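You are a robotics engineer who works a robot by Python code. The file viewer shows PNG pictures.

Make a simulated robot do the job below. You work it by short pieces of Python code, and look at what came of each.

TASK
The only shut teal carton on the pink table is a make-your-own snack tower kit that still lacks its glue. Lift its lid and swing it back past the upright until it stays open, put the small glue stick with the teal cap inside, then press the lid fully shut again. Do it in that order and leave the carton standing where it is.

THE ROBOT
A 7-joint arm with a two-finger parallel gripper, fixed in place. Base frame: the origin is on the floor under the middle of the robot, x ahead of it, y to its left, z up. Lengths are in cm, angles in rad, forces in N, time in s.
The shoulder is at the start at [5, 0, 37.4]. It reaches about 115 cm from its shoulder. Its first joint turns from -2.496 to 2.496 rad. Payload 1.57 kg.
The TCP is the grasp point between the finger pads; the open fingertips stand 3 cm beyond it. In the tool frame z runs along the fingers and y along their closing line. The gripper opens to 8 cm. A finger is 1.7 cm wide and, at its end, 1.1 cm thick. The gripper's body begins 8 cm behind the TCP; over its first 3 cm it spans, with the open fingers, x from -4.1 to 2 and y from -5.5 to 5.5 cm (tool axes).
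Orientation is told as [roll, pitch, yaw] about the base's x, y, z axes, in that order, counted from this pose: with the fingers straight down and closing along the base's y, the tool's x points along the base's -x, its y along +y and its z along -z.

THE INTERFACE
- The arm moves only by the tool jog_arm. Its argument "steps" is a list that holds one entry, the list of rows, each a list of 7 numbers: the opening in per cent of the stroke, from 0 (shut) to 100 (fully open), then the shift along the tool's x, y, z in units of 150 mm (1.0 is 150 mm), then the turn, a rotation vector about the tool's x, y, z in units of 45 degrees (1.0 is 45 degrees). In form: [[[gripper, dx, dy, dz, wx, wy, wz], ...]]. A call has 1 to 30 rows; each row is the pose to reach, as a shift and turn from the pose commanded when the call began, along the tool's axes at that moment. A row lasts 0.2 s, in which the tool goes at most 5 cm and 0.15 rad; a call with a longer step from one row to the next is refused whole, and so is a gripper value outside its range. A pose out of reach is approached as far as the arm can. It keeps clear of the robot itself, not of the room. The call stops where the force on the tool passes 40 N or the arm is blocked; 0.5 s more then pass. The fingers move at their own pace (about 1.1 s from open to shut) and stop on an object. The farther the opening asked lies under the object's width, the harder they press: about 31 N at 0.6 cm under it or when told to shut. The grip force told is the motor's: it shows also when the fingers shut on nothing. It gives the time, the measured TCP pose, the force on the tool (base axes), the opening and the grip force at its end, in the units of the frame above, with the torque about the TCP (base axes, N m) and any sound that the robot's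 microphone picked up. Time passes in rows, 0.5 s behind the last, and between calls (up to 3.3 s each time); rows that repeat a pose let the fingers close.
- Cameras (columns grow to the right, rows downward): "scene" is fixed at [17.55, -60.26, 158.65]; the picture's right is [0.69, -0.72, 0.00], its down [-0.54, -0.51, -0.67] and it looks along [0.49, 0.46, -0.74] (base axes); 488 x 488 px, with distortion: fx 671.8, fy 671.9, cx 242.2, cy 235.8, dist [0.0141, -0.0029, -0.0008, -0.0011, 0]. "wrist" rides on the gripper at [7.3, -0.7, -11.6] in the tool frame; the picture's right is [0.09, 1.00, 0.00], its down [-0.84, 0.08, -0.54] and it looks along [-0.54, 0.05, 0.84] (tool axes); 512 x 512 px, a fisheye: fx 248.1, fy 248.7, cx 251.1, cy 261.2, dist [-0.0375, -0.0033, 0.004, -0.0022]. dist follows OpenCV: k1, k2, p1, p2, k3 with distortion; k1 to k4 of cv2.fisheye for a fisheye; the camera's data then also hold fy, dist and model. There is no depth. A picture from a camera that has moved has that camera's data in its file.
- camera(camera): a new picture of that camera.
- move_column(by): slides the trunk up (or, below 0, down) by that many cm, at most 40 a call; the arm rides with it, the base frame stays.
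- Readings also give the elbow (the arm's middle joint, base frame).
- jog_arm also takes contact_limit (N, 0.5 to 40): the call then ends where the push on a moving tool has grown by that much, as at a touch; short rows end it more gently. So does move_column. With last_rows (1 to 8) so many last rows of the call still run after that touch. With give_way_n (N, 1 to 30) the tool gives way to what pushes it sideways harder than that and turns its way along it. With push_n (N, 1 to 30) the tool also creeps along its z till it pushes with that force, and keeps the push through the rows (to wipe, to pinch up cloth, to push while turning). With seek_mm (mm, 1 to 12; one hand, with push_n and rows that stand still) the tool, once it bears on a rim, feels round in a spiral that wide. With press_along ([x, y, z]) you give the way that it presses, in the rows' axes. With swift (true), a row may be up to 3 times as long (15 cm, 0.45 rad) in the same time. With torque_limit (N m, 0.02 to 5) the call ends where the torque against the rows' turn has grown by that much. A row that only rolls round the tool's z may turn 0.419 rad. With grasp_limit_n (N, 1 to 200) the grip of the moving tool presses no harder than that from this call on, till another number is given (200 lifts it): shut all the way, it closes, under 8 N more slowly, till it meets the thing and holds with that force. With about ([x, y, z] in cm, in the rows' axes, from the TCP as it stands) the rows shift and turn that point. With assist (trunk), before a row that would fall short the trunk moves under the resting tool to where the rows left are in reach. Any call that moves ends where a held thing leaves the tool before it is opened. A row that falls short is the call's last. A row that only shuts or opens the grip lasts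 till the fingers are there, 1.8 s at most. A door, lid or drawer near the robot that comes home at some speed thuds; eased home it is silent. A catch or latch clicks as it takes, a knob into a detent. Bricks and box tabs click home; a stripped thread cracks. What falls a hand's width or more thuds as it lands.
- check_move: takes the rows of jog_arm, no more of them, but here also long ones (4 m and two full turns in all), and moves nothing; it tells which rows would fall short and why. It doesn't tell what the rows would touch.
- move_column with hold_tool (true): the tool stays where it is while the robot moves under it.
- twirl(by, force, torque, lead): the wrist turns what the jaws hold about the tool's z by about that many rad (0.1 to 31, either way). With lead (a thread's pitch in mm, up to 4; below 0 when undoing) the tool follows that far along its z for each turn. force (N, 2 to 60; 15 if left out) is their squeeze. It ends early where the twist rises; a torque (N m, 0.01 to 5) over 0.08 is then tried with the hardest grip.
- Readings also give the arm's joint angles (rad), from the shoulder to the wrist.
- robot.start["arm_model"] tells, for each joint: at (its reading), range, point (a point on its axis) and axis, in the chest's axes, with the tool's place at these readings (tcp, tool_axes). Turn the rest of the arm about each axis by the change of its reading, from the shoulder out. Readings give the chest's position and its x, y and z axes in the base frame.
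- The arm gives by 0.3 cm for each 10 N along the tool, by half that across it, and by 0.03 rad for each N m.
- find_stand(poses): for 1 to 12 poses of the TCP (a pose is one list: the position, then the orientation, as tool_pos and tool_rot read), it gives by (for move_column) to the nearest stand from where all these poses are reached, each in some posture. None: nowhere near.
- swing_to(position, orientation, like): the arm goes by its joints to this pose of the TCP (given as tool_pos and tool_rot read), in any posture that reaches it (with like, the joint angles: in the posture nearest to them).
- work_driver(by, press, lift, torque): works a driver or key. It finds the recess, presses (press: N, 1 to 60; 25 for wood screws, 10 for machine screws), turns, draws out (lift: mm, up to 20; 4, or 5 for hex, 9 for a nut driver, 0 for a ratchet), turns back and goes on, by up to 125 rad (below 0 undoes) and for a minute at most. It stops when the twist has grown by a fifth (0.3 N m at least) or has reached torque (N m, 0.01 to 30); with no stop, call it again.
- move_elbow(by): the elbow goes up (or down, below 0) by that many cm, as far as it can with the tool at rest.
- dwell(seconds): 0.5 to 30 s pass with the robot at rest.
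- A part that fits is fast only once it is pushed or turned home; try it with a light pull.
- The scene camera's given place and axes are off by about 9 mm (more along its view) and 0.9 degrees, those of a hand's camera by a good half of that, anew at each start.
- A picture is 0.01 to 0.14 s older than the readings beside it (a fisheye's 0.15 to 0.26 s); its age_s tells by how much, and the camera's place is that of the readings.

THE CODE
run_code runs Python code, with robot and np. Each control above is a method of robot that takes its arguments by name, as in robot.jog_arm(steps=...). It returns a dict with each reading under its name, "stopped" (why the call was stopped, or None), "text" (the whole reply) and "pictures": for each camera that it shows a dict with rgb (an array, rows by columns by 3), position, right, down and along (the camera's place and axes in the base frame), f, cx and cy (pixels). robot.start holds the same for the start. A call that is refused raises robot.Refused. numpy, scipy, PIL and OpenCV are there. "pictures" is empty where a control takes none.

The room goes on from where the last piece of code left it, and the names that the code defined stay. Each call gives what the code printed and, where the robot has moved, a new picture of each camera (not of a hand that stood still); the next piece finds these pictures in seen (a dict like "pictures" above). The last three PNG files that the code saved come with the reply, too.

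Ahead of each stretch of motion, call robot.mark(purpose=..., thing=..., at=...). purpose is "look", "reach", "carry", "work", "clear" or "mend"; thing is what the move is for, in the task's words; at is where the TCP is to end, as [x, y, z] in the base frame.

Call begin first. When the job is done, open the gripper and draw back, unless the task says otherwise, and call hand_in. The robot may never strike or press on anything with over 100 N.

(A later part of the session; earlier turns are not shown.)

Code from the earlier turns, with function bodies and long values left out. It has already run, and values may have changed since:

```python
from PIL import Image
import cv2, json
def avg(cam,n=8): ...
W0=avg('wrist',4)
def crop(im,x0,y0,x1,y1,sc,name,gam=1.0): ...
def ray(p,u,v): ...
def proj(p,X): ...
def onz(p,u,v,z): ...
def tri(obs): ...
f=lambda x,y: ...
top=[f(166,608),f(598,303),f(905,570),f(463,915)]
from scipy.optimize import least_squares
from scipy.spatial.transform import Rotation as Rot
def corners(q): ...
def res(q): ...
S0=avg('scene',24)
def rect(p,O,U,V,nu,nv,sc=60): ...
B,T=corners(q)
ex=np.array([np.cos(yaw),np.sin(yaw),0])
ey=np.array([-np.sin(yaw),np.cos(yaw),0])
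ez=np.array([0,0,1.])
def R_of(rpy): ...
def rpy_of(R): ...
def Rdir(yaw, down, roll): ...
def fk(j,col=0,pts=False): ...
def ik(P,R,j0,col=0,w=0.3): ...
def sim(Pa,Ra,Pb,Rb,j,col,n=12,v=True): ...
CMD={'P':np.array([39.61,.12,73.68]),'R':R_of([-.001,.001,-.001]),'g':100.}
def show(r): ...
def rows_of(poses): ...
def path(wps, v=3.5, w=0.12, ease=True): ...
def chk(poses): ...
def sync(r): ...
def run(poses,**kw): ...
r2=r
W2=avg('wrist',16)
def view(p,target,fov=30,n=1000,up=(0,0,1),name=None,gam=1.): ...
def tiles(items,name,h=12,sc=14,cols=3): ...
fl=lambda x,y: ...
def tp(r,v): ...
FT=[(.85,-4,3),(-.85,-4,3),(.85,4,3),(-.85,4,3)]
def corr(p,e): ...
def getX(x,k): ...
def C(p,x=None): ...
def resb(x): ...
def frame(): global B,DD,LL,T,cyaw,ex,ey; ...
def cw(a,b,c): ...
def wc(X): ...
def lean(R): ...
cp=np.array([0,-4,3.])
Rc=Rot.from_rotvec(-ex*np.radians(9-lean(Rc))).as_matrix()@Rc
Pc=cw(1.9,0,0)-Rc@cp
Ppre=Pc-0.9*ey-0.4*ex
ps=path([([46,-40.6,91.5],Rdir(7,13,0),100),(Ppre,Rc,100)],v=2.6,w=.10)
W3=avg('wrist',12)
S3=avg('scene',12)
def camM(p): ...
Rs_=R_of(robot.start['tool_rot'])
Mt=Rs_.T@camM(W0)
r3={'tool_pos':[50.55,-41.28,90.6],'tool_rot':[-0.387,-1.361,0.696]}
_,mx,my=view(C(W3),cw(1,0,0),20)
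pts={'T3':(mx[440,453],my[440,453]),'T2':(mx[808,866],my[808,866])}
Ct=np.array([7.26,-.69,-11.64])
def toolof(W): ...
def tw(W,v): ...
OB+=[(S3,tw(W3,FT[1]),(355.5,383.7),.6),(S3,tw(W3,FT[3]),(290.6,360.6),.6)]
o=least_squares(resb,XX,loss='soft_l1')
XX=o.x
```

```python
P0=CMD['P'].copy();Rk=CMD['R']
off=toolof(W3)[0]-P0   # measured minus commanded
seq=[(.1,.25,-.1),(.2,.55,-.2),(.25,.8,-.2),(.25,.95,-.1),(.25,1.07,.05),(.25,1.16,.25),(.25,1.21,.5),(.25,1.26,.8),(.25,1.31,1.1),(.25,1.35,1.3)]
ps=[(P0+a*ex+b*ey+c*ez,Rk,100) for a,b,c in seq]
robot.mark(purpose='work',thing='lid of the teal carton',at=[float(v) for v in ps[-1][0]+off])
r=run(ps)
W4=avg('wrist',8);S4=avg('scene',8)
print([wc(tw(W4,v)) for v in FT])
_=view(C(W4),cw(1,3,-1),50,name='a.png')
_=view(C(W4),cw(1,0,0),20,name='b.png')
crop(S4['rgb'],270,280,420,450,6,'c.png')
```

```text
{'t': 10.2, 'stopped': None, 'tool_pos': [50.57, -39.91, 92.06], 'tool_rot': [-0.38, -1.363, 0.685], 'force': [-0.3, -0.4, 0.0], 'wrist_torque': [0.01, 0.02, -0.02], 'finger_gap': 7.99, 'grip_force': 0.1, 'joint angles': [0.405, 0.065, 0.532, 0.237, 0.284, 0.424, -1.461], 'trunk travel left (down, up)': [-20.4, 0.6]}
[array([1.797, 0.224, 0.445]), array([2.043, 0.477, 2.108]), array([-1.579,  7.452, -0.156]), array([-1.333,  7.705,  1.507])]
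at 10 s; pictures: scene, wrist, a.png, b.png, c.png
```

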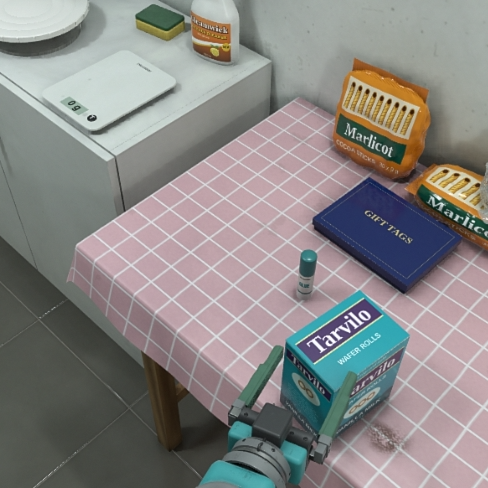

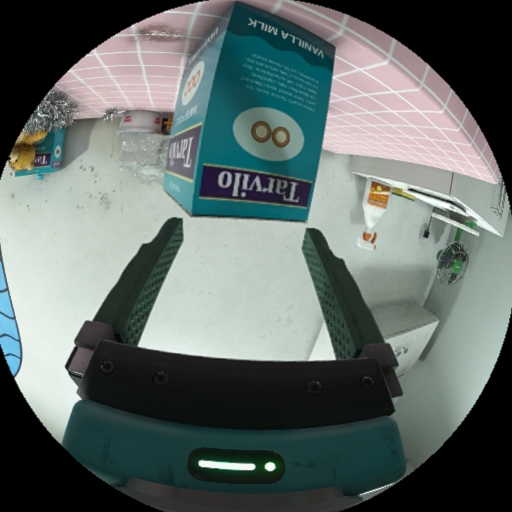

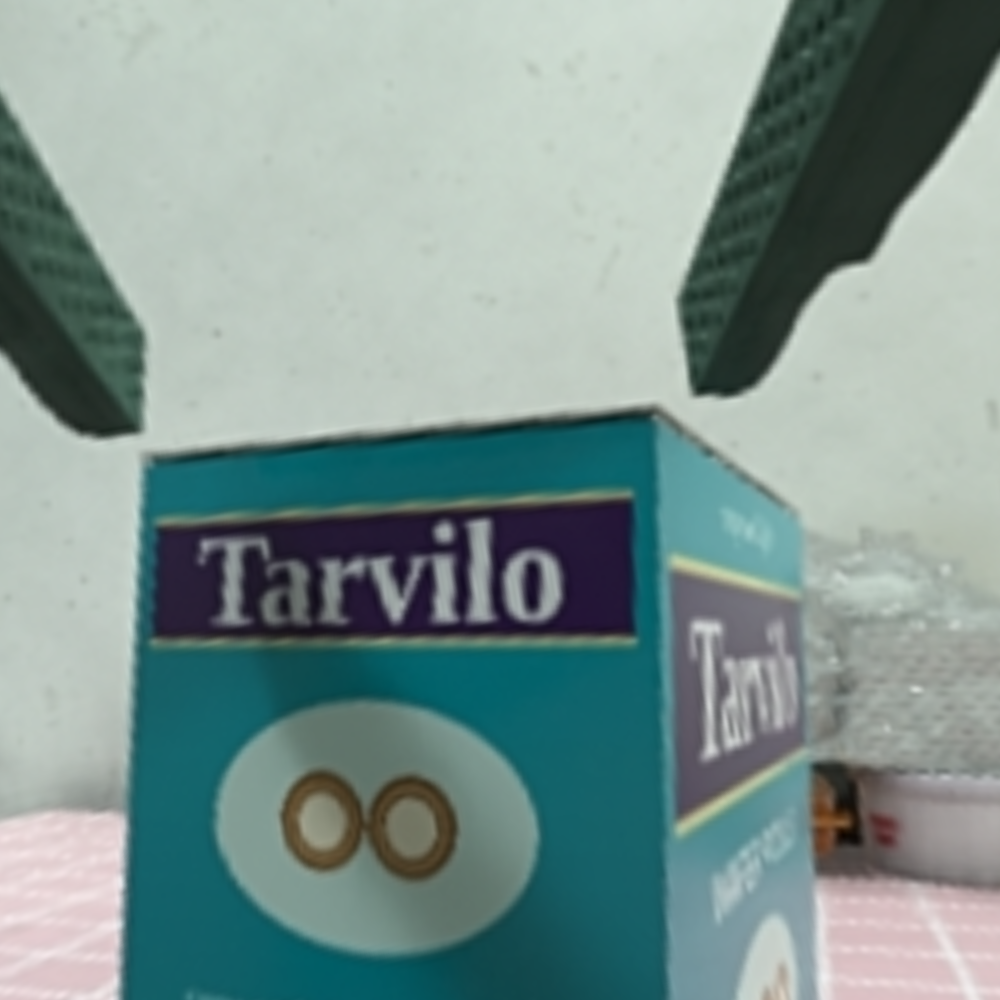

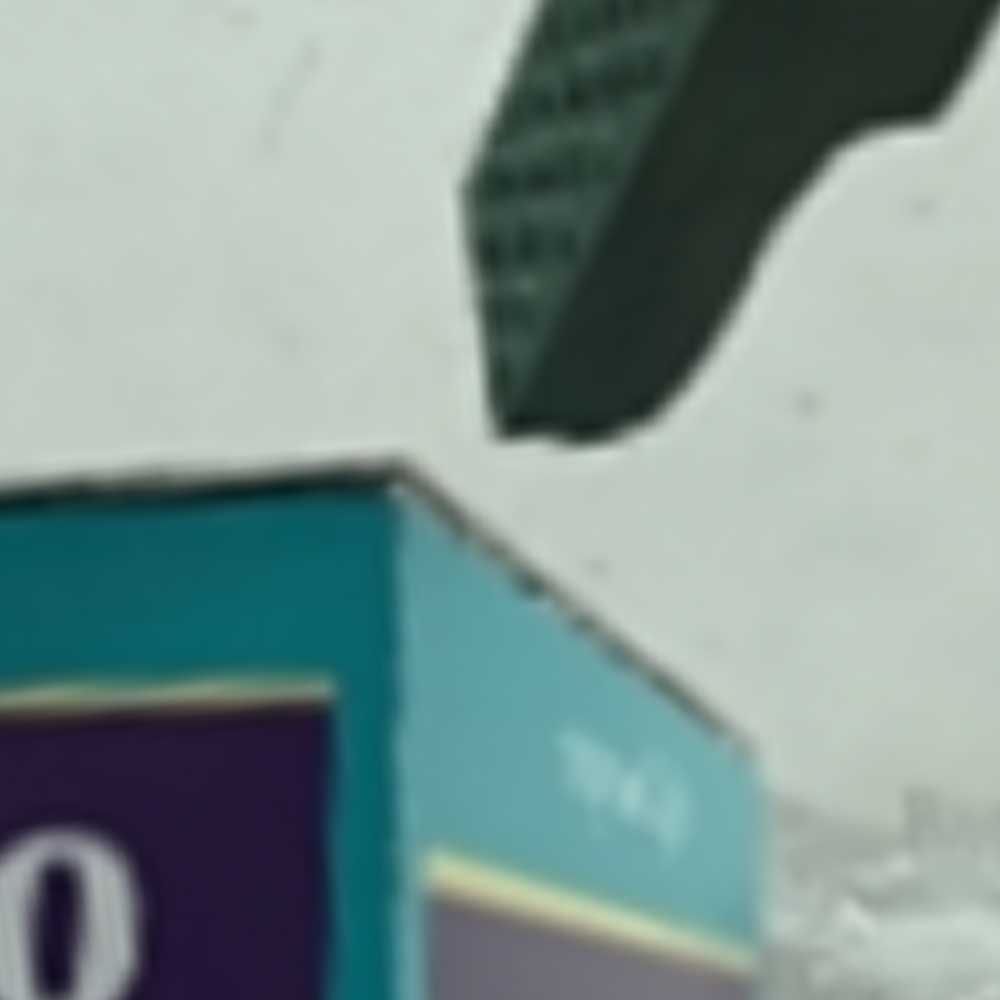

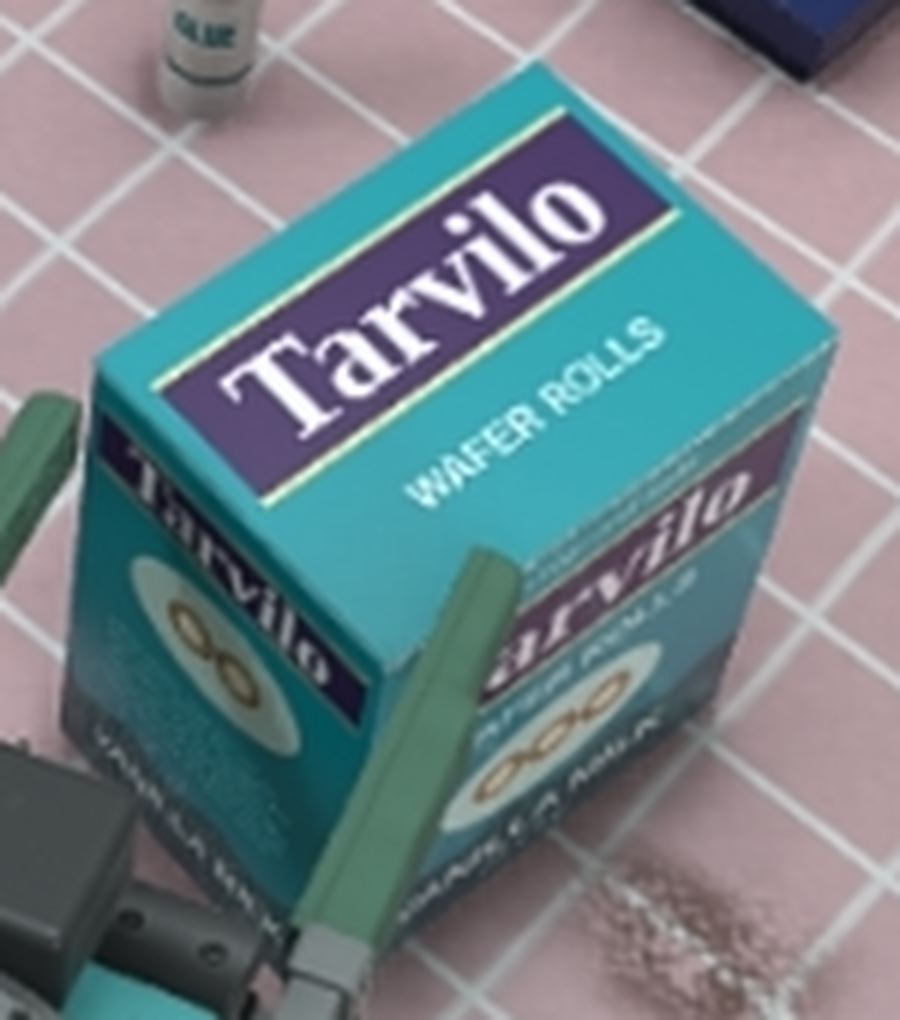

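```python
from scipy.ndimage import map_coordinates, gaussian_filter
def projv(p,X):
    X=np.array(X,float)-p['position'];c0,c1,c2=X@p['right'],X@p['down'],X@p['along'];k=p['dist']
    if p['model']=='fisheye':
        r=np.hypot(c0,c1);t=np.arctan2(r,c2);td=t*(1+k[0]*t**2+k[1]*t**4+k[2]*t**6+k[3]*t**8)
        return np.stack([p['cx']+p['f']*td*c0/r,p['cy']+p['fy']*td*c1/r],-1)
    x,y=c0/c2,c1/c2;r2_=x*x+y*y;g=1+k[0]*r2_+k[1]*r2_**2
    return np.stack([p['cx']+p['f']*(x*g+2*k[2]*x*y+k[3]*(r2_+2*x*x)),p['cy']+p['fy']*(y*g+k[2]*(r2_+2*y*y)+2*k[3]*x*y)],-1)
Q0=XX[12:19].copy();HH=Q0[6]
def grid(a,b,c): return np.array(np.meshgrid(a,b,c)).reshape(3,-1).T
ls=np.linspace
FACES={'top':grid(ls(-LL/2+.3,LL/2-.3,90),ls(-DD/2+1.3,DD/2-.3,60),[HH]),
 'side':grid([-LL/2],ls(-DD/2+.5,DD/2-.3,50),ls(5,HH-.5,60)),
 'front':grid(ls(-1,LL/2-.3,50),[-DD/2],ls(.5,HH-.6,60))}
def place(G,x,y,yaw): return G@Rot.from_euler('z',yaw).as_matrix().T+[x,y,Q0[5]]
def gray(p,s=.8): return gaussian_filter(p['rgb'].astype(float).mean(2),s)
def samp(g,uv): return map_coordinates(g,[uv[:,1],uv[:,0]],order=1)
def nz(a): return (a-a.mean())/a.std()
g0=gray(S0);CS=C(S0)
def fit(S,faces,x0=(0,0,0)):
    g=gray(S);ref={k:nz(samp(g0,projv(CS,place(FACES[k],*Q0[:3])))) for k in faces}
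    def r(x): return np.concatenate([nz(samp(g,projv(CS,place(FACES[k],*(Q0[:3]+x)))))-ref[k] for k in faces])
    o=least_squares(r,x0,loss='soft_l1',f_scale=.3,diff_step=None,x_scale=[1,1,.1]);return o.x,np.std(o.fun)
for S in (S3,S4):
    for fs in (['top'],['side','front']): print(fs,fit(S,fs))
a=np.hstack([cv2.resize(S['rgb'][280:455,270:420],None,fx=4,fy=4,interpolation=cv2.INTER_CUBIC) for S in (S3,S4)])
Image.fromarray(a).save('a.png')
d=np.clip(128+3*(S4['rgb'].astype(int)-S3['rgb'].astype(int)),0,255).astype(np.uint8);crop(d,270,280,420,455,6,'b.png')
```

```text
['top'] (array([0., 0., 0.]), np.float64(0.005181060715666498))
['side', 'front'] (array([-0.002, -0.003,  0.001]), np.float64(0.31784905813779807))
['top'] (array([-0.039,  0.183, -0.024]), np.float64(0.10776394996571768))
['side', 'front'] (array([-0.042,  0.184, -0.025]), np.float64(0.31669282218005596))
at 10 s; pictures: a.png, b.png
```

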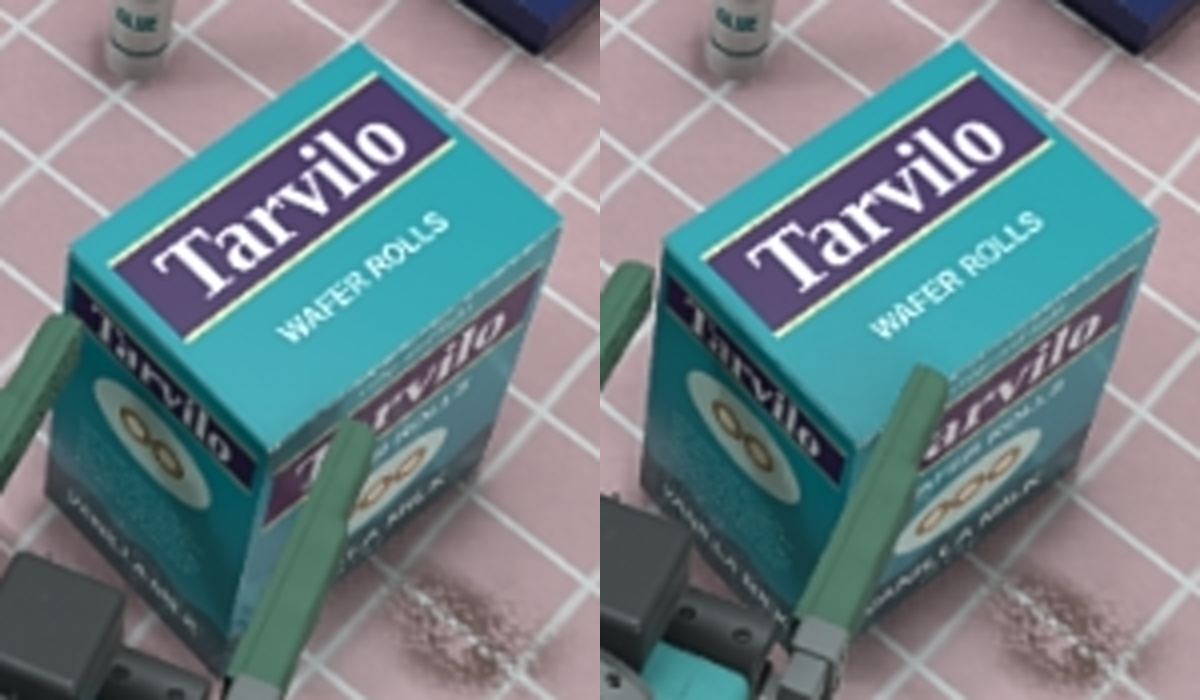

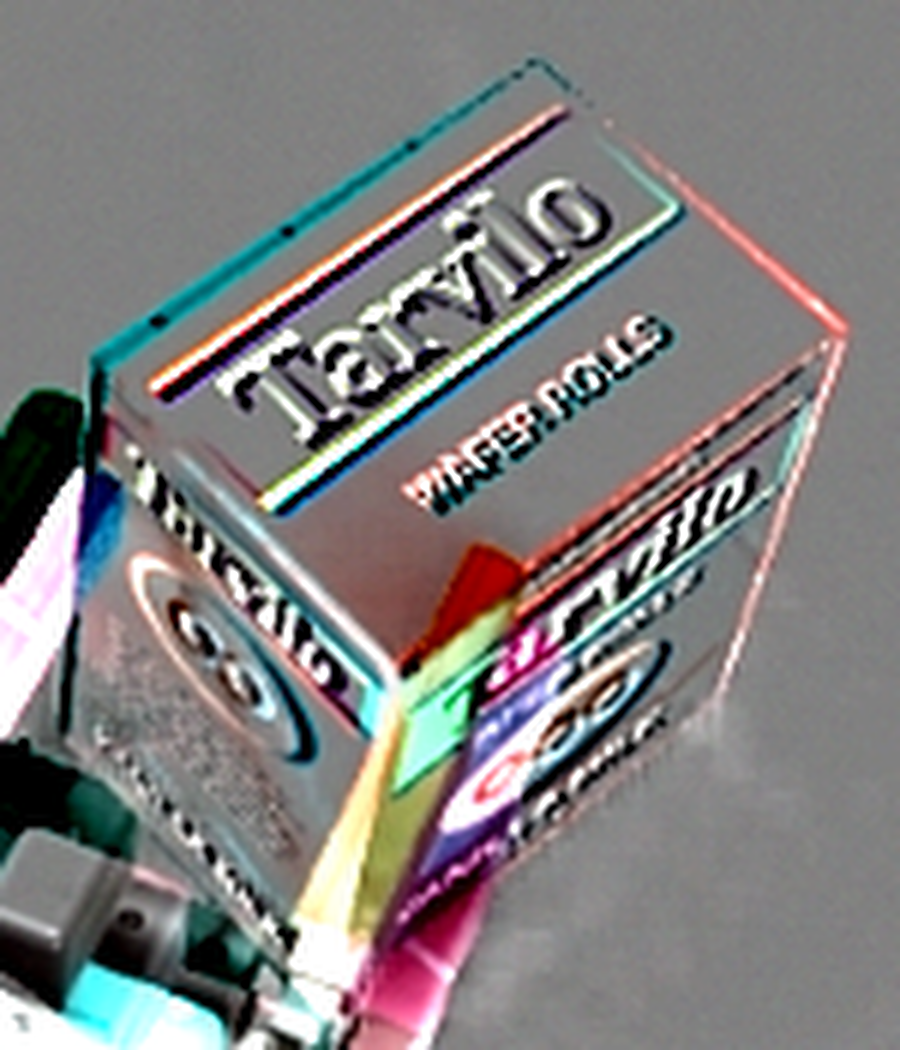

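```python
def setpose(dx):
    global B,T,ex,ey,cyaw
    q=Q0.copy();q[:3]+=dx;B,T=corners(q);cyaw=q[2]
    ex=np.array([np.cos(cyaw),np.sin(cyaw),0]);ey=np.array([-np.sin(cyaw),np.cos(cyaw),0])
dq=fit(S4,['top'])[0];setpose(dq)
off=(off+toolof(W4)[0]-CMD['P'])/2;dR=toolof(W4)[1]@CMD['R'].T;print(off,Rot.from_matrix(dR).as_rotvec())
Rm=toolof(W4)[1];print(lean(Rm))
cp=np.array([-.35,-4,3.]);print(wc(tw(W4,cp)))
def pose(a,b,c,ln,Rb=None,g=100,pt=None):
    Rb=Rm if Rb is None else Rb
    R=Rot.from_rotvec(-ex*np.radians(ln-lean(Rb))).as_matrix()@Rb
    return (cw(a,b,c)-R@(cp if pt is None else pt)-off,dR.T@R,g)
ps=[pose(2.1,-.15,1.35,8.5),pose(2.15,-.35,.7,8),pose(2.2,-.35,.1,8),pose(2.25,-.25,-.15,8),pose(2.25,-.1,-.12,8),pose(2.25,.04,.03,8)]
for ph,de,ln in [(1.5,.15,8),(3.5,.24,8),(6,.32,8),(9,.4,7),(12.5,.47,4),(16.5,.53,0),(21,.58,-4),(26,.62,-8),(31,.65,-12),(36,.67,-16),(40,.68,-19),(42,.68,-20)]:
    ps.append(pose(2.25-de*.6,DD*(1-np.cos(np.radians(ph)))+de,DD*np.sin(np.radians(ph)),ln))
chk(ps)
robot.mark(purpose='mend',thing='lid of the teal carton',at=[float(v) for v in ps[-1][0]+off])
r=run(ps)
W5=avg('wrist',8);S5=avg('scene',8)
print([wc(tw(W5,v)) for v in FT])
_=view(C(W5),cw(1,3,1),60,name='a.png')
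crop(S5['rgb'],250,260,420,450,6,'c.png')
for fs in (['top'],['side','front']): print(fs,fit(S5,fs,dq))
```

```text
[ 0.328 -0.174  0.045] [ 0.006  0.002 -0.001]
8.846738064909184
[2.131 0.128 1.619]
18 every row is in reach
{'t': 14.3, 'stopped': None, 'tool_pos': [50.57, -37.28, 97.32], 'tool_rot': [1.666, -1.201, -1.324], 'force': [0.4, -0.5, 0.3], 'wrist_torque': [-0.04, -0.01, 0.0], 'finger_gap': 7.99, 'grip_force': 0.0, 'joint angles': [0.459, 0.054, 0.531, 0.272, 0.536, 0.403, -1.134], 'trunk travel left (down, up)': [-20.4, 0.6]}
[array([1.507, 3.307, 4.726]), array([1.746, 2.739, 6.31 ]), array([-2.045,  9.868,  7.614]), array([-1.805,  9.3  ,  9.198])]
['top'] (array([-0.078,  0.4  , -0.052]), np.float64(0.44818625825617886))
['side', 'front'] (array([-0.084,  0.381, -0.049]), np.float64(0.590441872754836))
at 14 s; pictures: scene, wrist, a.png, c.png
```

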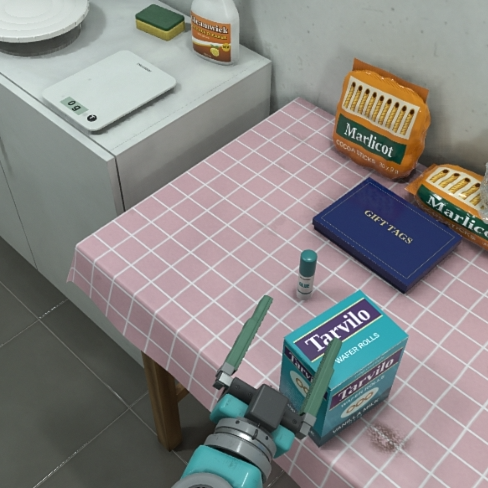

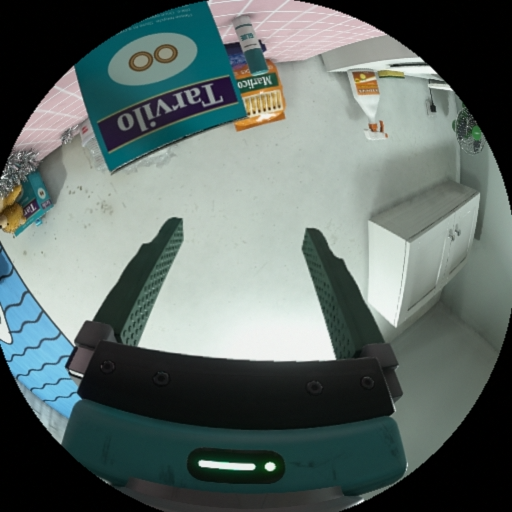

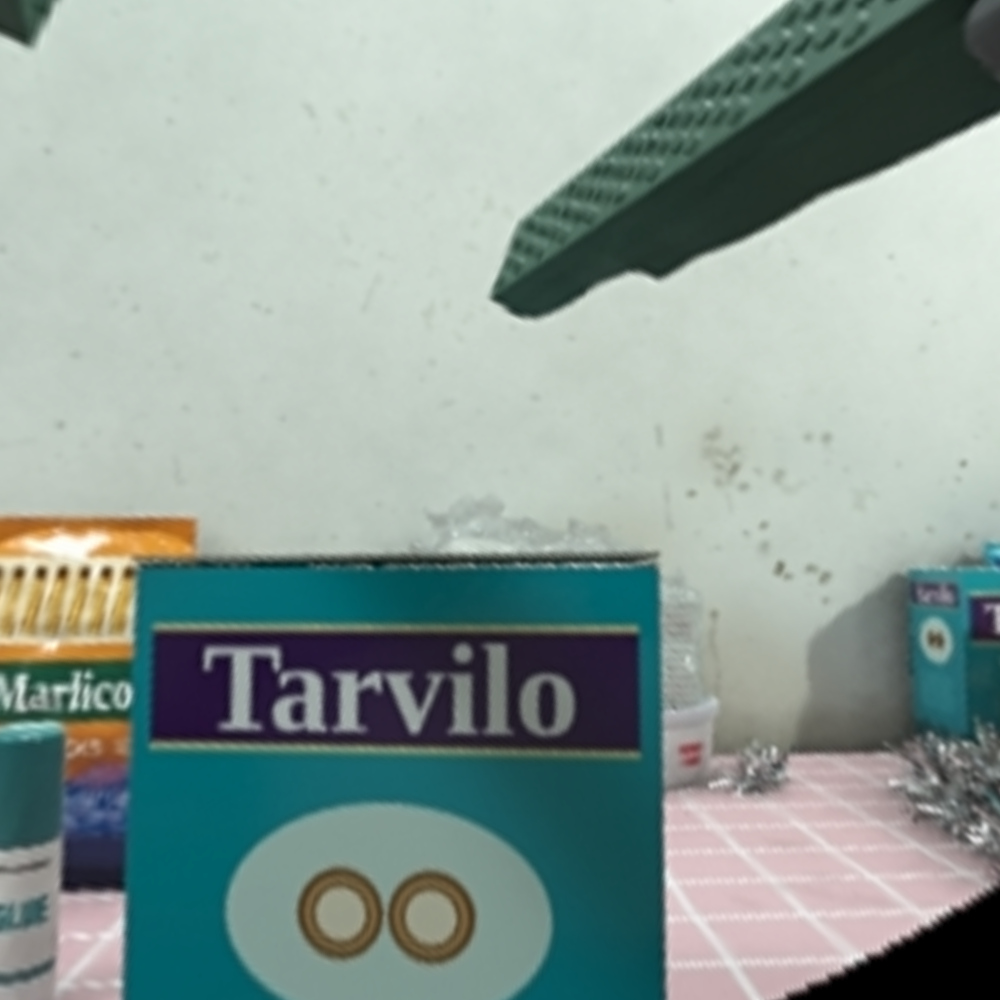

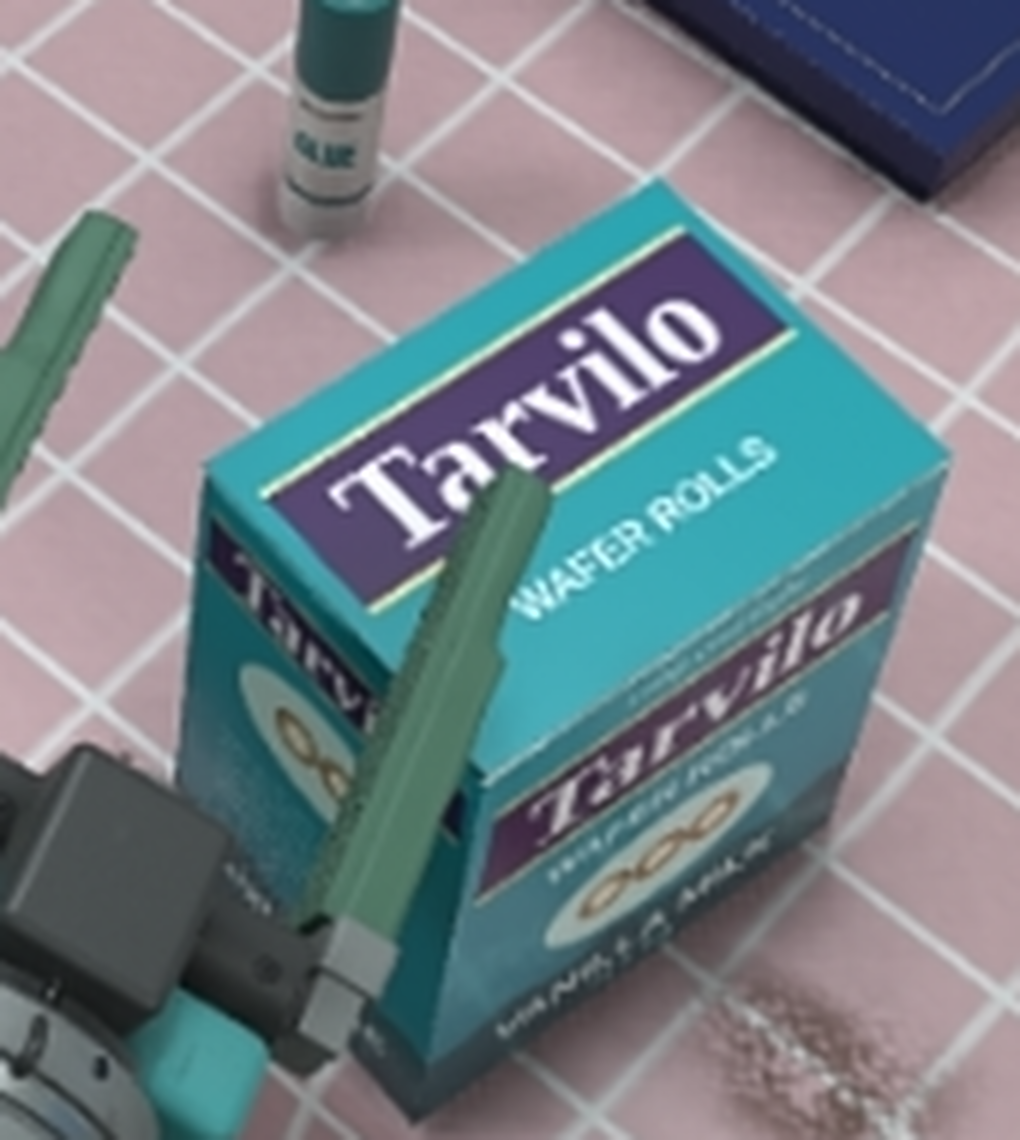

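```python
W5=avg('wrist',24)
dq5=fit(S5,['top'],dq)[0];dq4=dq
def rectv(p,O,U,V,nu,nv,su,sv):
    us=np.arange(int(nu*su))/su;vs=np.arange(int(nv*sv))/sv
    X=O+us[None,:,None]*U+vs[:,None,None]*V
    uv=projv(p,X).astype(np.float32)
    return cv2.remap(p['rgb'],uv[...,0].copy(),uv[...,1].copy(),cv2.INTER_CUBIC)
out=[]
for W,d in ((W2,np.zeros(3)),(W3,np.zeros(3)),(W4,dq4),(W5,dq5)):
    setpose(d);print(wc(C(W)['position']))
    out.append(rectv(C(W),cw(0,9.4,.6),-ey,-ez,10,1.4,130,200))
Image.fromarray(np.vstack(out)).save('a.png')
_=view(C(W5),cw(0,1.5,0),18,name='b.png')
_=view(C(W5),cw(0,7.2,0),18,name='c.png')
```

```text
[-21.786  13.598  -0.284]
[-13.896  -4.519  -4.572]
[-13.627  -3.803  -3.22 ]
[-13.921   0.973  -0.291]
at 14 s; pictures: a.png, b.png, c.png
```

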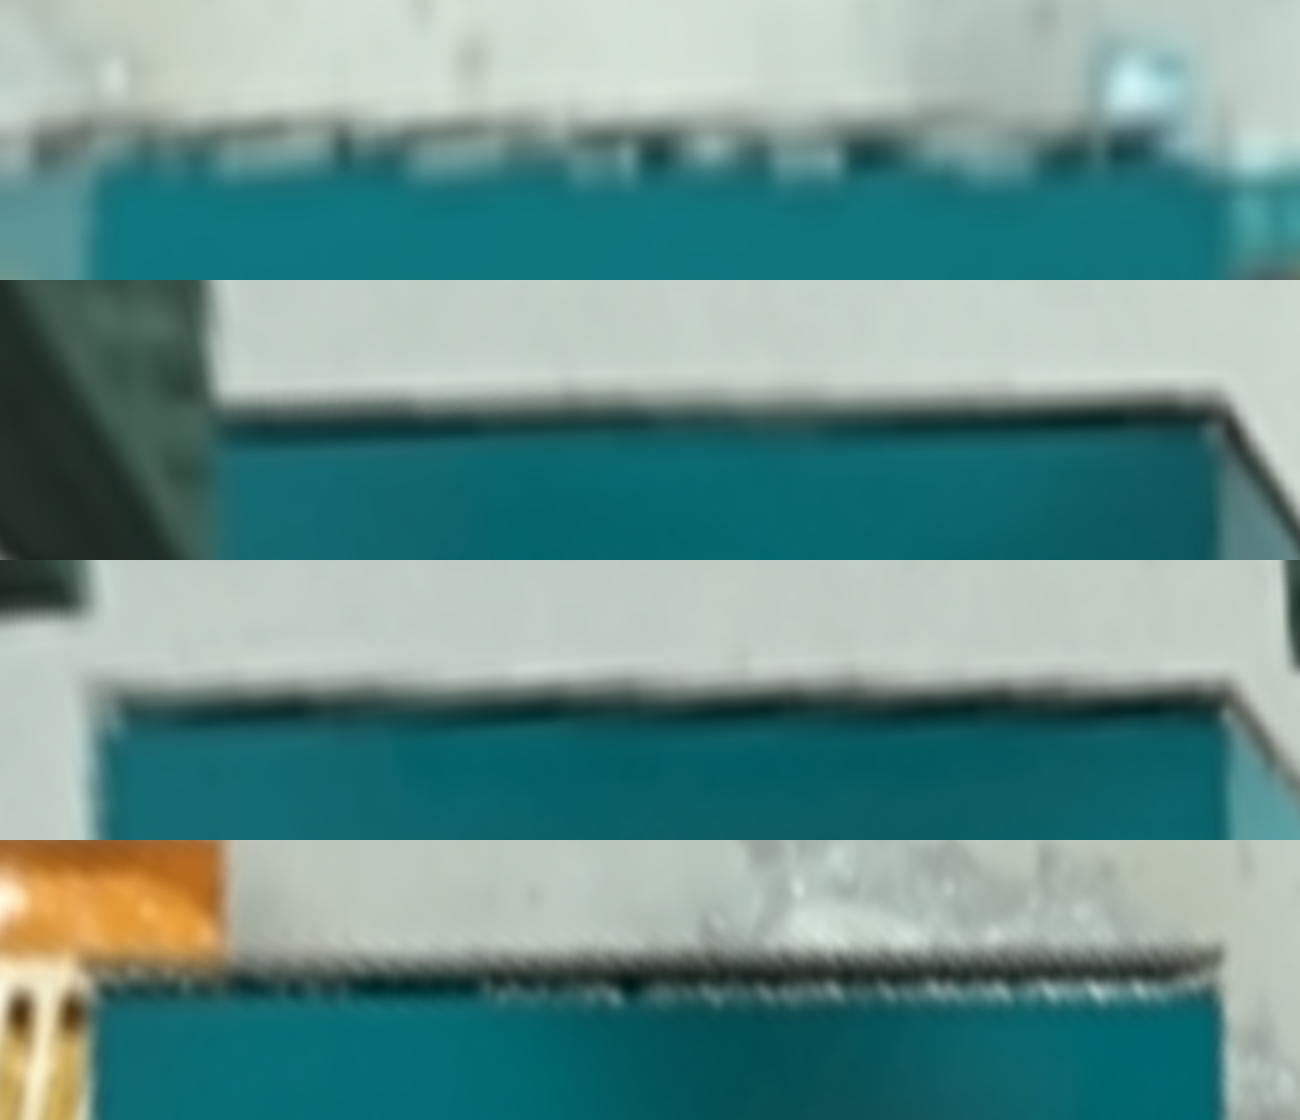

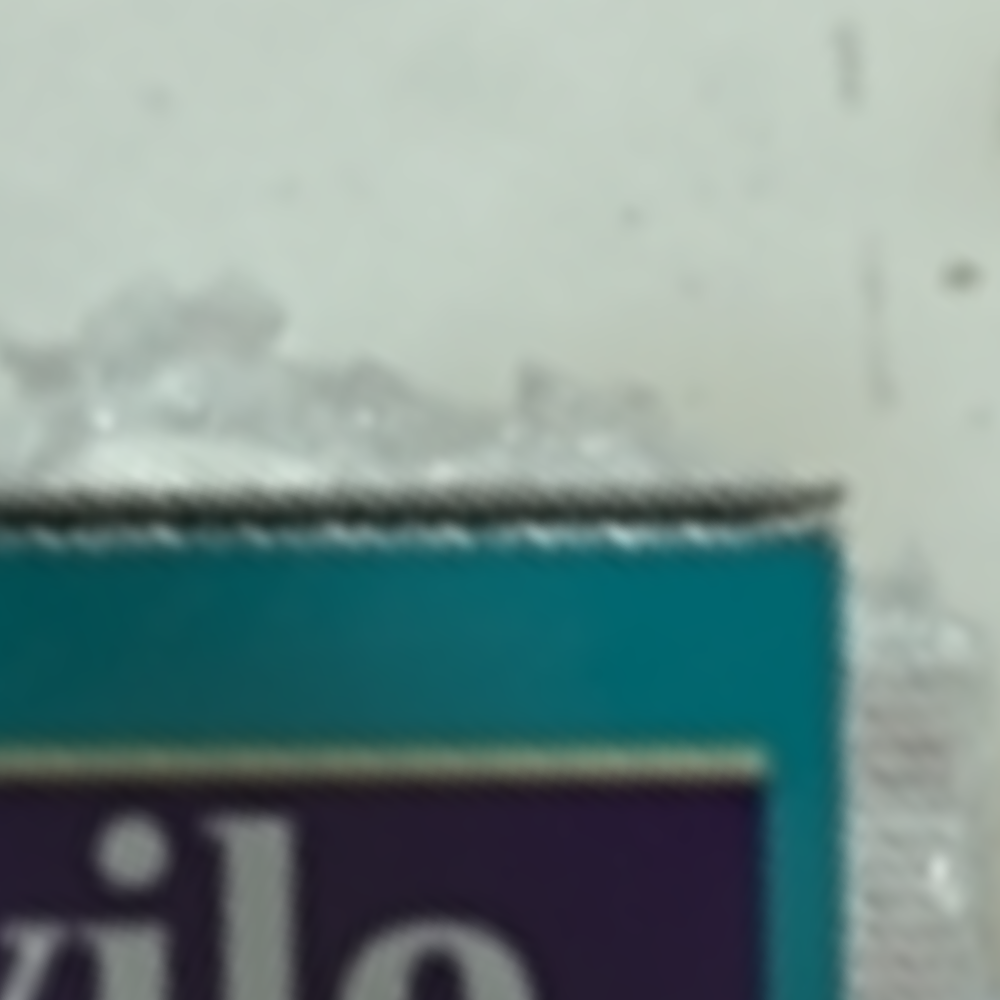

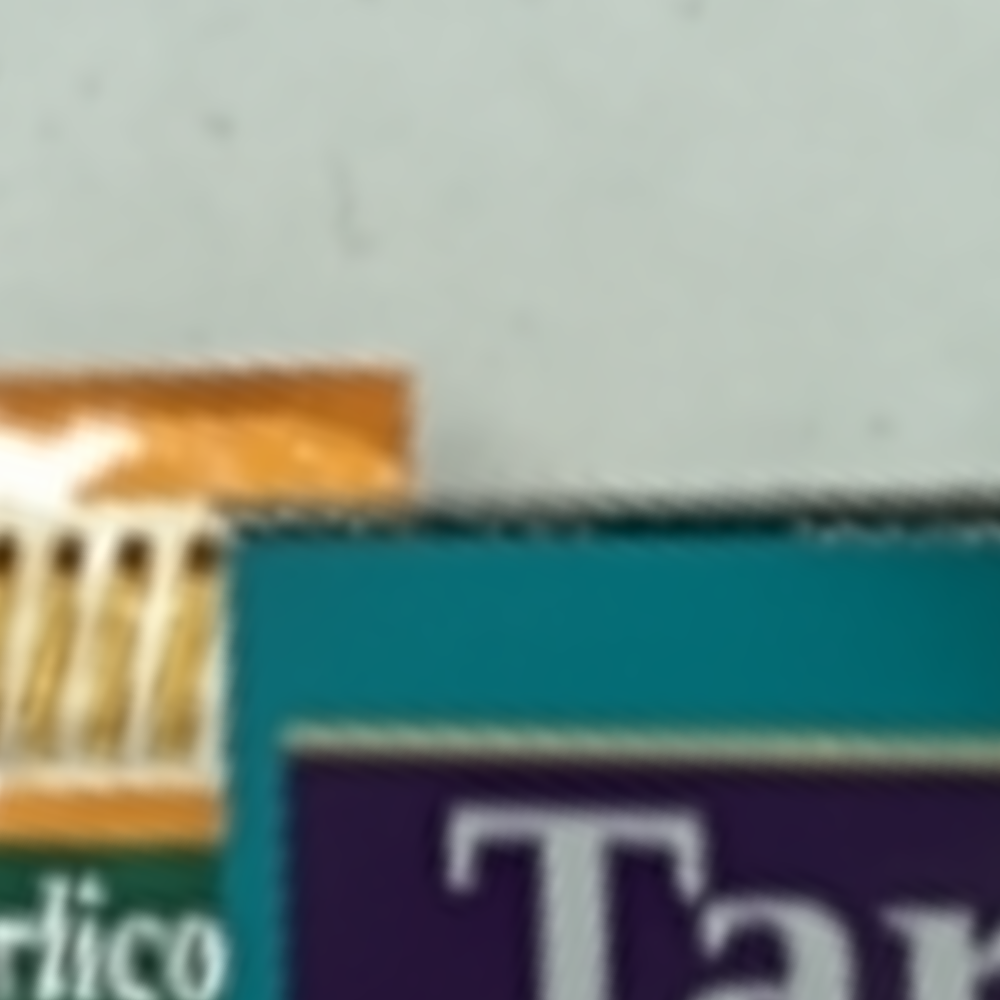

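```python
setpose(dq5)
off=toolof(W5)[0]-CMD['P'];dR=toolof(W5)[1]@CMD['R'].T;print(off,Rot.from_matrix(dR).as_rotvec())
Rh=Rdir(np.degrees(cyaw)+25,0,-52);G=32
def hk(g): return np.array([.85,-g*.04,3.])
def hpose(a,b,c,R=None,g=None):
    R=Rh if R is None else R;g=G if g is None else g
    return (cw(a,b,c)-R@hk(g)-off,dR.T@R,g)
ps=path([hpose(4.8,-.6,1.6,Rdir(np.degrees(cyaw)+25,0,-50)),hpose(5.6,-.55,-.35)],v=1.2,w=.08)
for P,R,g in ps: print(wc(P+off+dR@R@hk(g)),wc(P+off+dR@R@(hk(g)-[0,1.1,0])),wc(P+off+dR@R@(hk(g)*[1,-1,1])),g)
chk(ps)
robot.mark(purpose='mend',thing='gap under the lid of the teal carton',at=[float(v) for v in ps[-1][0]+off])
r=run(ps);r6=r
W6=avg('wrist',12);S6=avg('scene',8)
print(wc(tw(W6,hk(r['finger_gap']/.08))),wc(C(W6)['position']))
_=view(C(W6),cw(5,0,0),16,name='a.png')
crop(S6['rgb'],310,320,420,430,9,'c.png')
```

```text
[ 0.16  -0.158  0.052] [ 0.001  0.002 -0.   ]
[1.799 2.583 4.664] [2.305 1.702 4.243] [-1.762  8.785  7.631] 96.77985743956675
[2.183 1.827 4.484] [2.672 0.963 4.011] [-1.009  7.48   7.575] 89.8795519529241
[2.671 0.96  4.155] [3.134 0.121 3.615] [-0.047  5.885  7.32 ] 80.67914463740057
[3.13  0.262 3.745] [ 3.566 -0.548  3.142] [0.864 4.472 6.882] 71.47873732187702
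[ 3.563 -0.258  3.277] [ 3.969 -1.034  2.613] [1.721 3.259 6.288] 62.27833000635348
[ 3.968 -0.591  2.774] [ 4.344 -1.33   2.051] [2.518 2.262 5.564] 53.07792269082994
[ 4.348 -0.728  2.256] [ 4.691 -1.427  1.478] [3.253 1.5   4.737] 43.87751537530639
[ 4.702 -0.66   1.745] [ 5.011 -1.314  0.916] [3.923 0.99  3.834] 34.67710805978285
[ 5.123 -0.605  0.942] [ 5.417 -1.235  0.09 ] [4.439 0.862 2.925] 32.0
[ 5.451 -0.58   0.071] [ 5.74  -1.199 -0.791] [4.779 0.861 2.077] 32.0
[ 5.6  -0.55 -0.35] [ 5.886 -1.164 -1.217] [4.934 0.878 1.667] 32.0
11 every row is in reach
{'t': 17.0, 'stopped': None, 'tool_pos': [55.0, -44.45, 91.62], 'tool_rot': [1.572, -0.664, -1.309], 'force': [0.8, -0.7, 0.5], 'wrist_torque': [-0.01, -0.01, 0.03], 'finger_gap': 2.47, 'grip_force': 0.0, 'joint angles': [0.442, 0.14, 0.513, 0.22, 0.677, 0.426, -0.679], 'trunk travel left (down, up)': [-20.4, 0.6]}
[ 5.429 -0.512 -0.211] [-10.262  -1.649  -3.284]
at 17 s; pictures: scene, wrist, a.png, c.png
```

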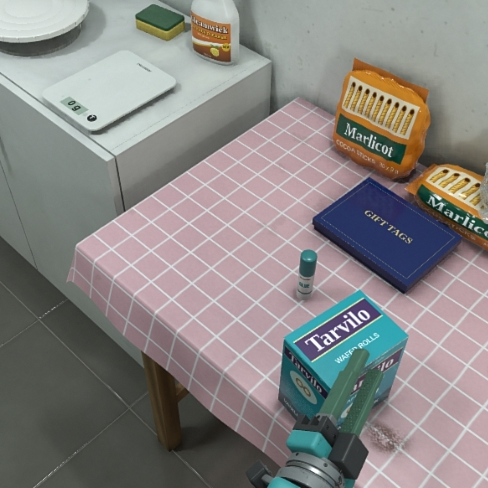

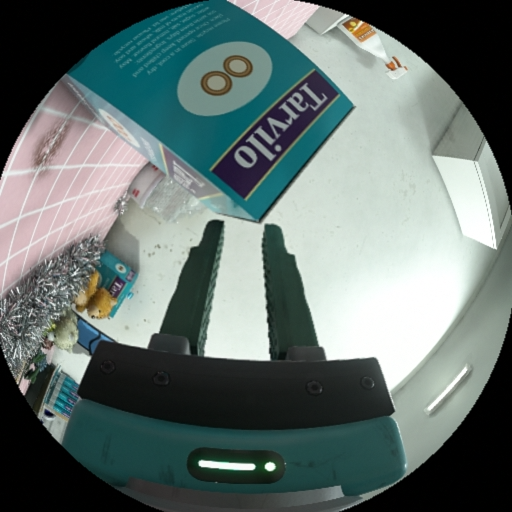

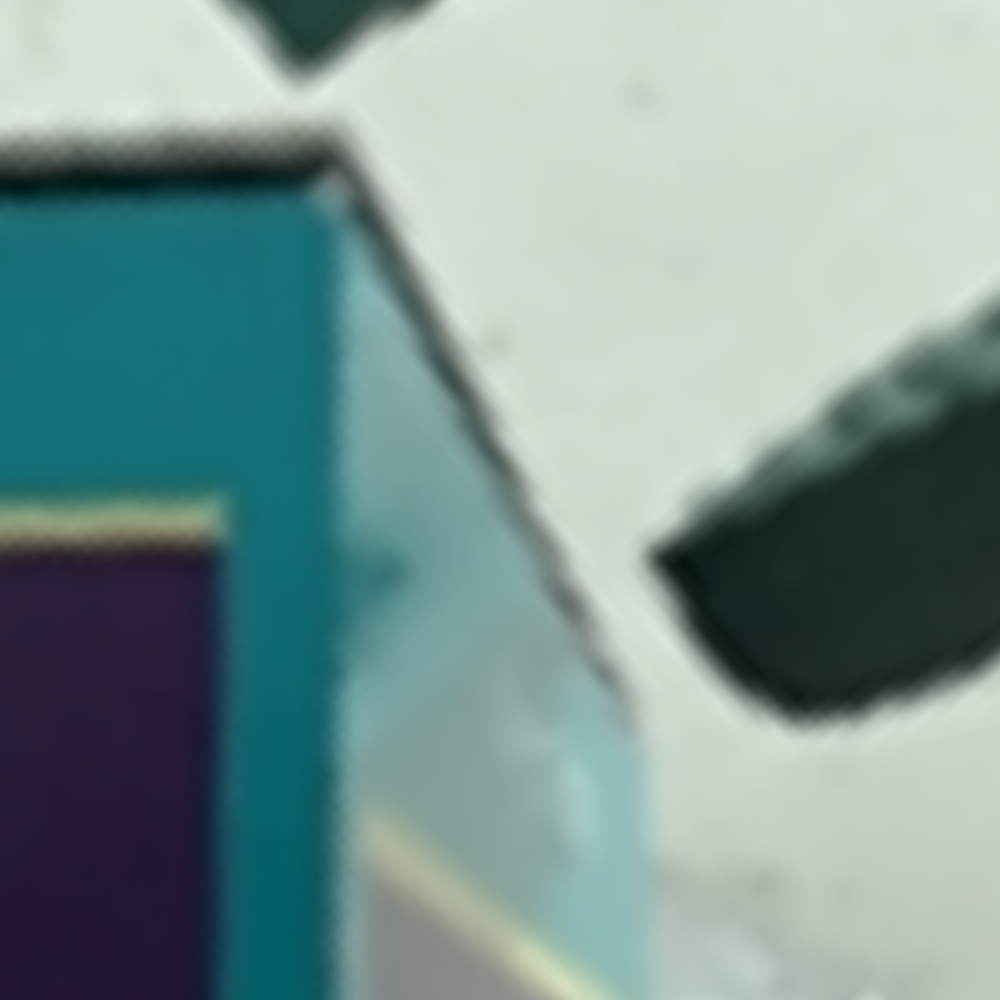

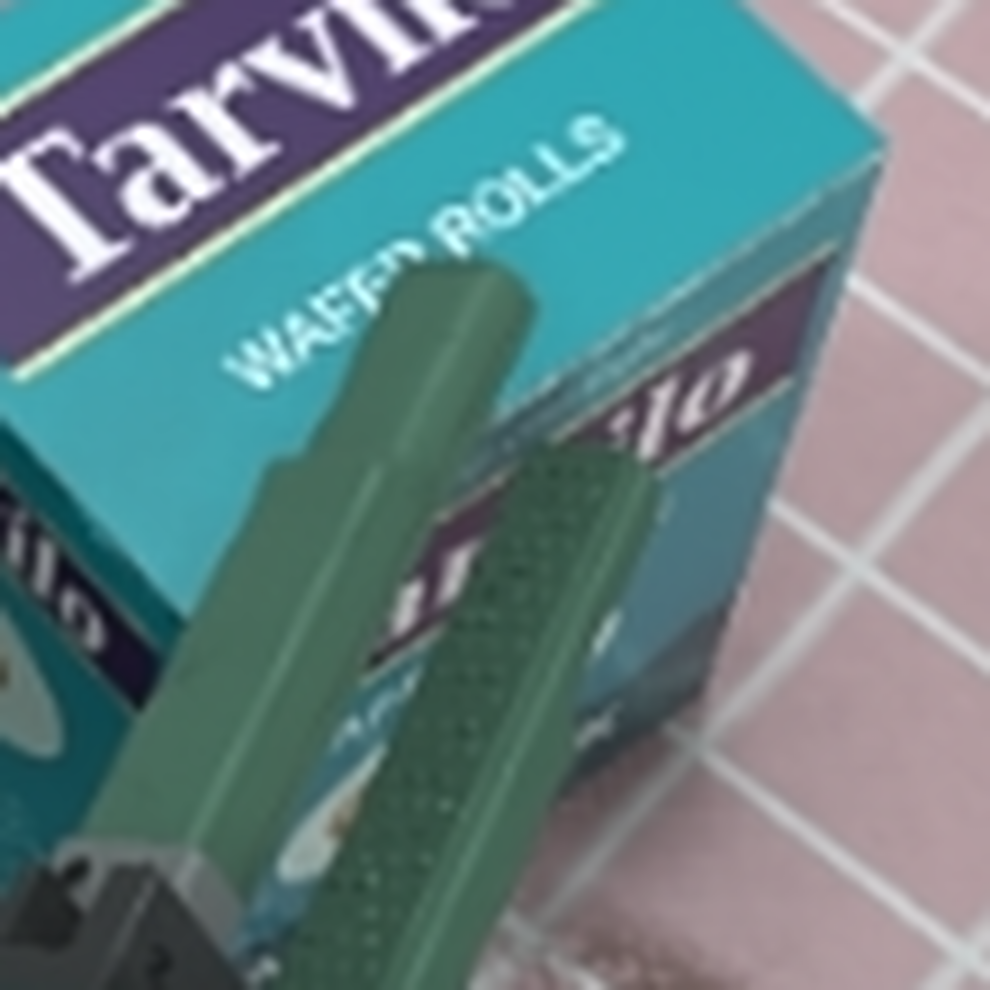

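```python
_,mx,my=view(C(W6),cw(5,0,0),16)
def onx(p,u,v,a):
    o,d=ray(p,u,v);o=wc(o);d=np.array([d@ex,d@ey,d[2]]);return o+d*(a-o[0])/d[0]
P_=lambda x,y:(mx[y,x],my[y,x])
print('lid near',onx(C(W6),*P_(342,132),0),'wall near',onx(C(W6),*P_(340,190),0),'lid far',onx(C(W6),*P_(637,712),LL))
print('hook',onx(C(W6),*P_(645,552),5.45))
X,e=tri([(C(W6),*P_(645,552)),(C(S6),310+533.5/9-.5,320+443.5/9-.5)]);print(wc(X),e)
print(wc(np.array(r6['tool_pos'])+R_of(r6['tool_rot'])@hk(2.47/.08)), toolof(W6)[0]-CMD['P'])
```

```text
lid near [ 0.    -0.056  0.083] wall near [ 0.    -0.051 -0.101] lid far [12.477 -0.083  0.187]
hook [ 5.45  -0.609 -0.158]
[ 5.498 -0.575 -0.139] [np.float64(0.031689428095353876), np.float64(0.03168942809536065)]
[ 5.447 -0.64  -0.355] [ 0.008 -0.125  0.157]
at 17 s; pictures: none, as the robot has not moved
```

```python
P0=CMD['P'].copy();Rk=CMD['R']
seq=[(.2,-.04),(.4,-.08),(.53,-.06),(.63,.03),(.73,.15),(.82,.29),(.9,.45),(.96,.65),(1.02,.9),(1.08,1.2),(1.15,1.5),(1.2,1.7)]
ps=[(P0+b*ey+c*ez,Rk,G) for b,c in seq]
robot.mark(purpose='work',thing='lid of the teal carton',at=[float(v) for v in ps[-1][0]+off])
r=run(ps);r7=r
W7=avg('wrist',8);S7=avg('scene',8)
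print(wc(tw(W7,hk(r['finger_gap']/.08))),wc(C(W7)['position']))
_=view(C(W7),cw(0,3,0),60,name='a.png')
_=view(C(W7),cw(5,.5,.7),20,name='b.png')
crop(S7['rgb'],270,280,420,450,6,'c.png')
```

```text
{'t': 19.8, 'stopped': None, 'tool_pos': [55.12, -43.32, 93.24], 'tool_rot': [1.571, -0.664, -1.309], 'force': [0.3, 0.5, 0.0], 'wrist_torque': [-0.02, 0.0, -0.01], 'finger_gap': 2.47, 'grip_force': 0.1, 'joint angles': [0.44, 0.129, 0.499, 0.225, 0.674, 0.417, -0.651], 'trunk travel left (down, up)': [-20.4, 0.6]}
[5.618 0.518 1.402] [-10.072  -0.61   -1.673]
at 20 s; pictures: scene, wrist, a.png, b.png, c.png
```

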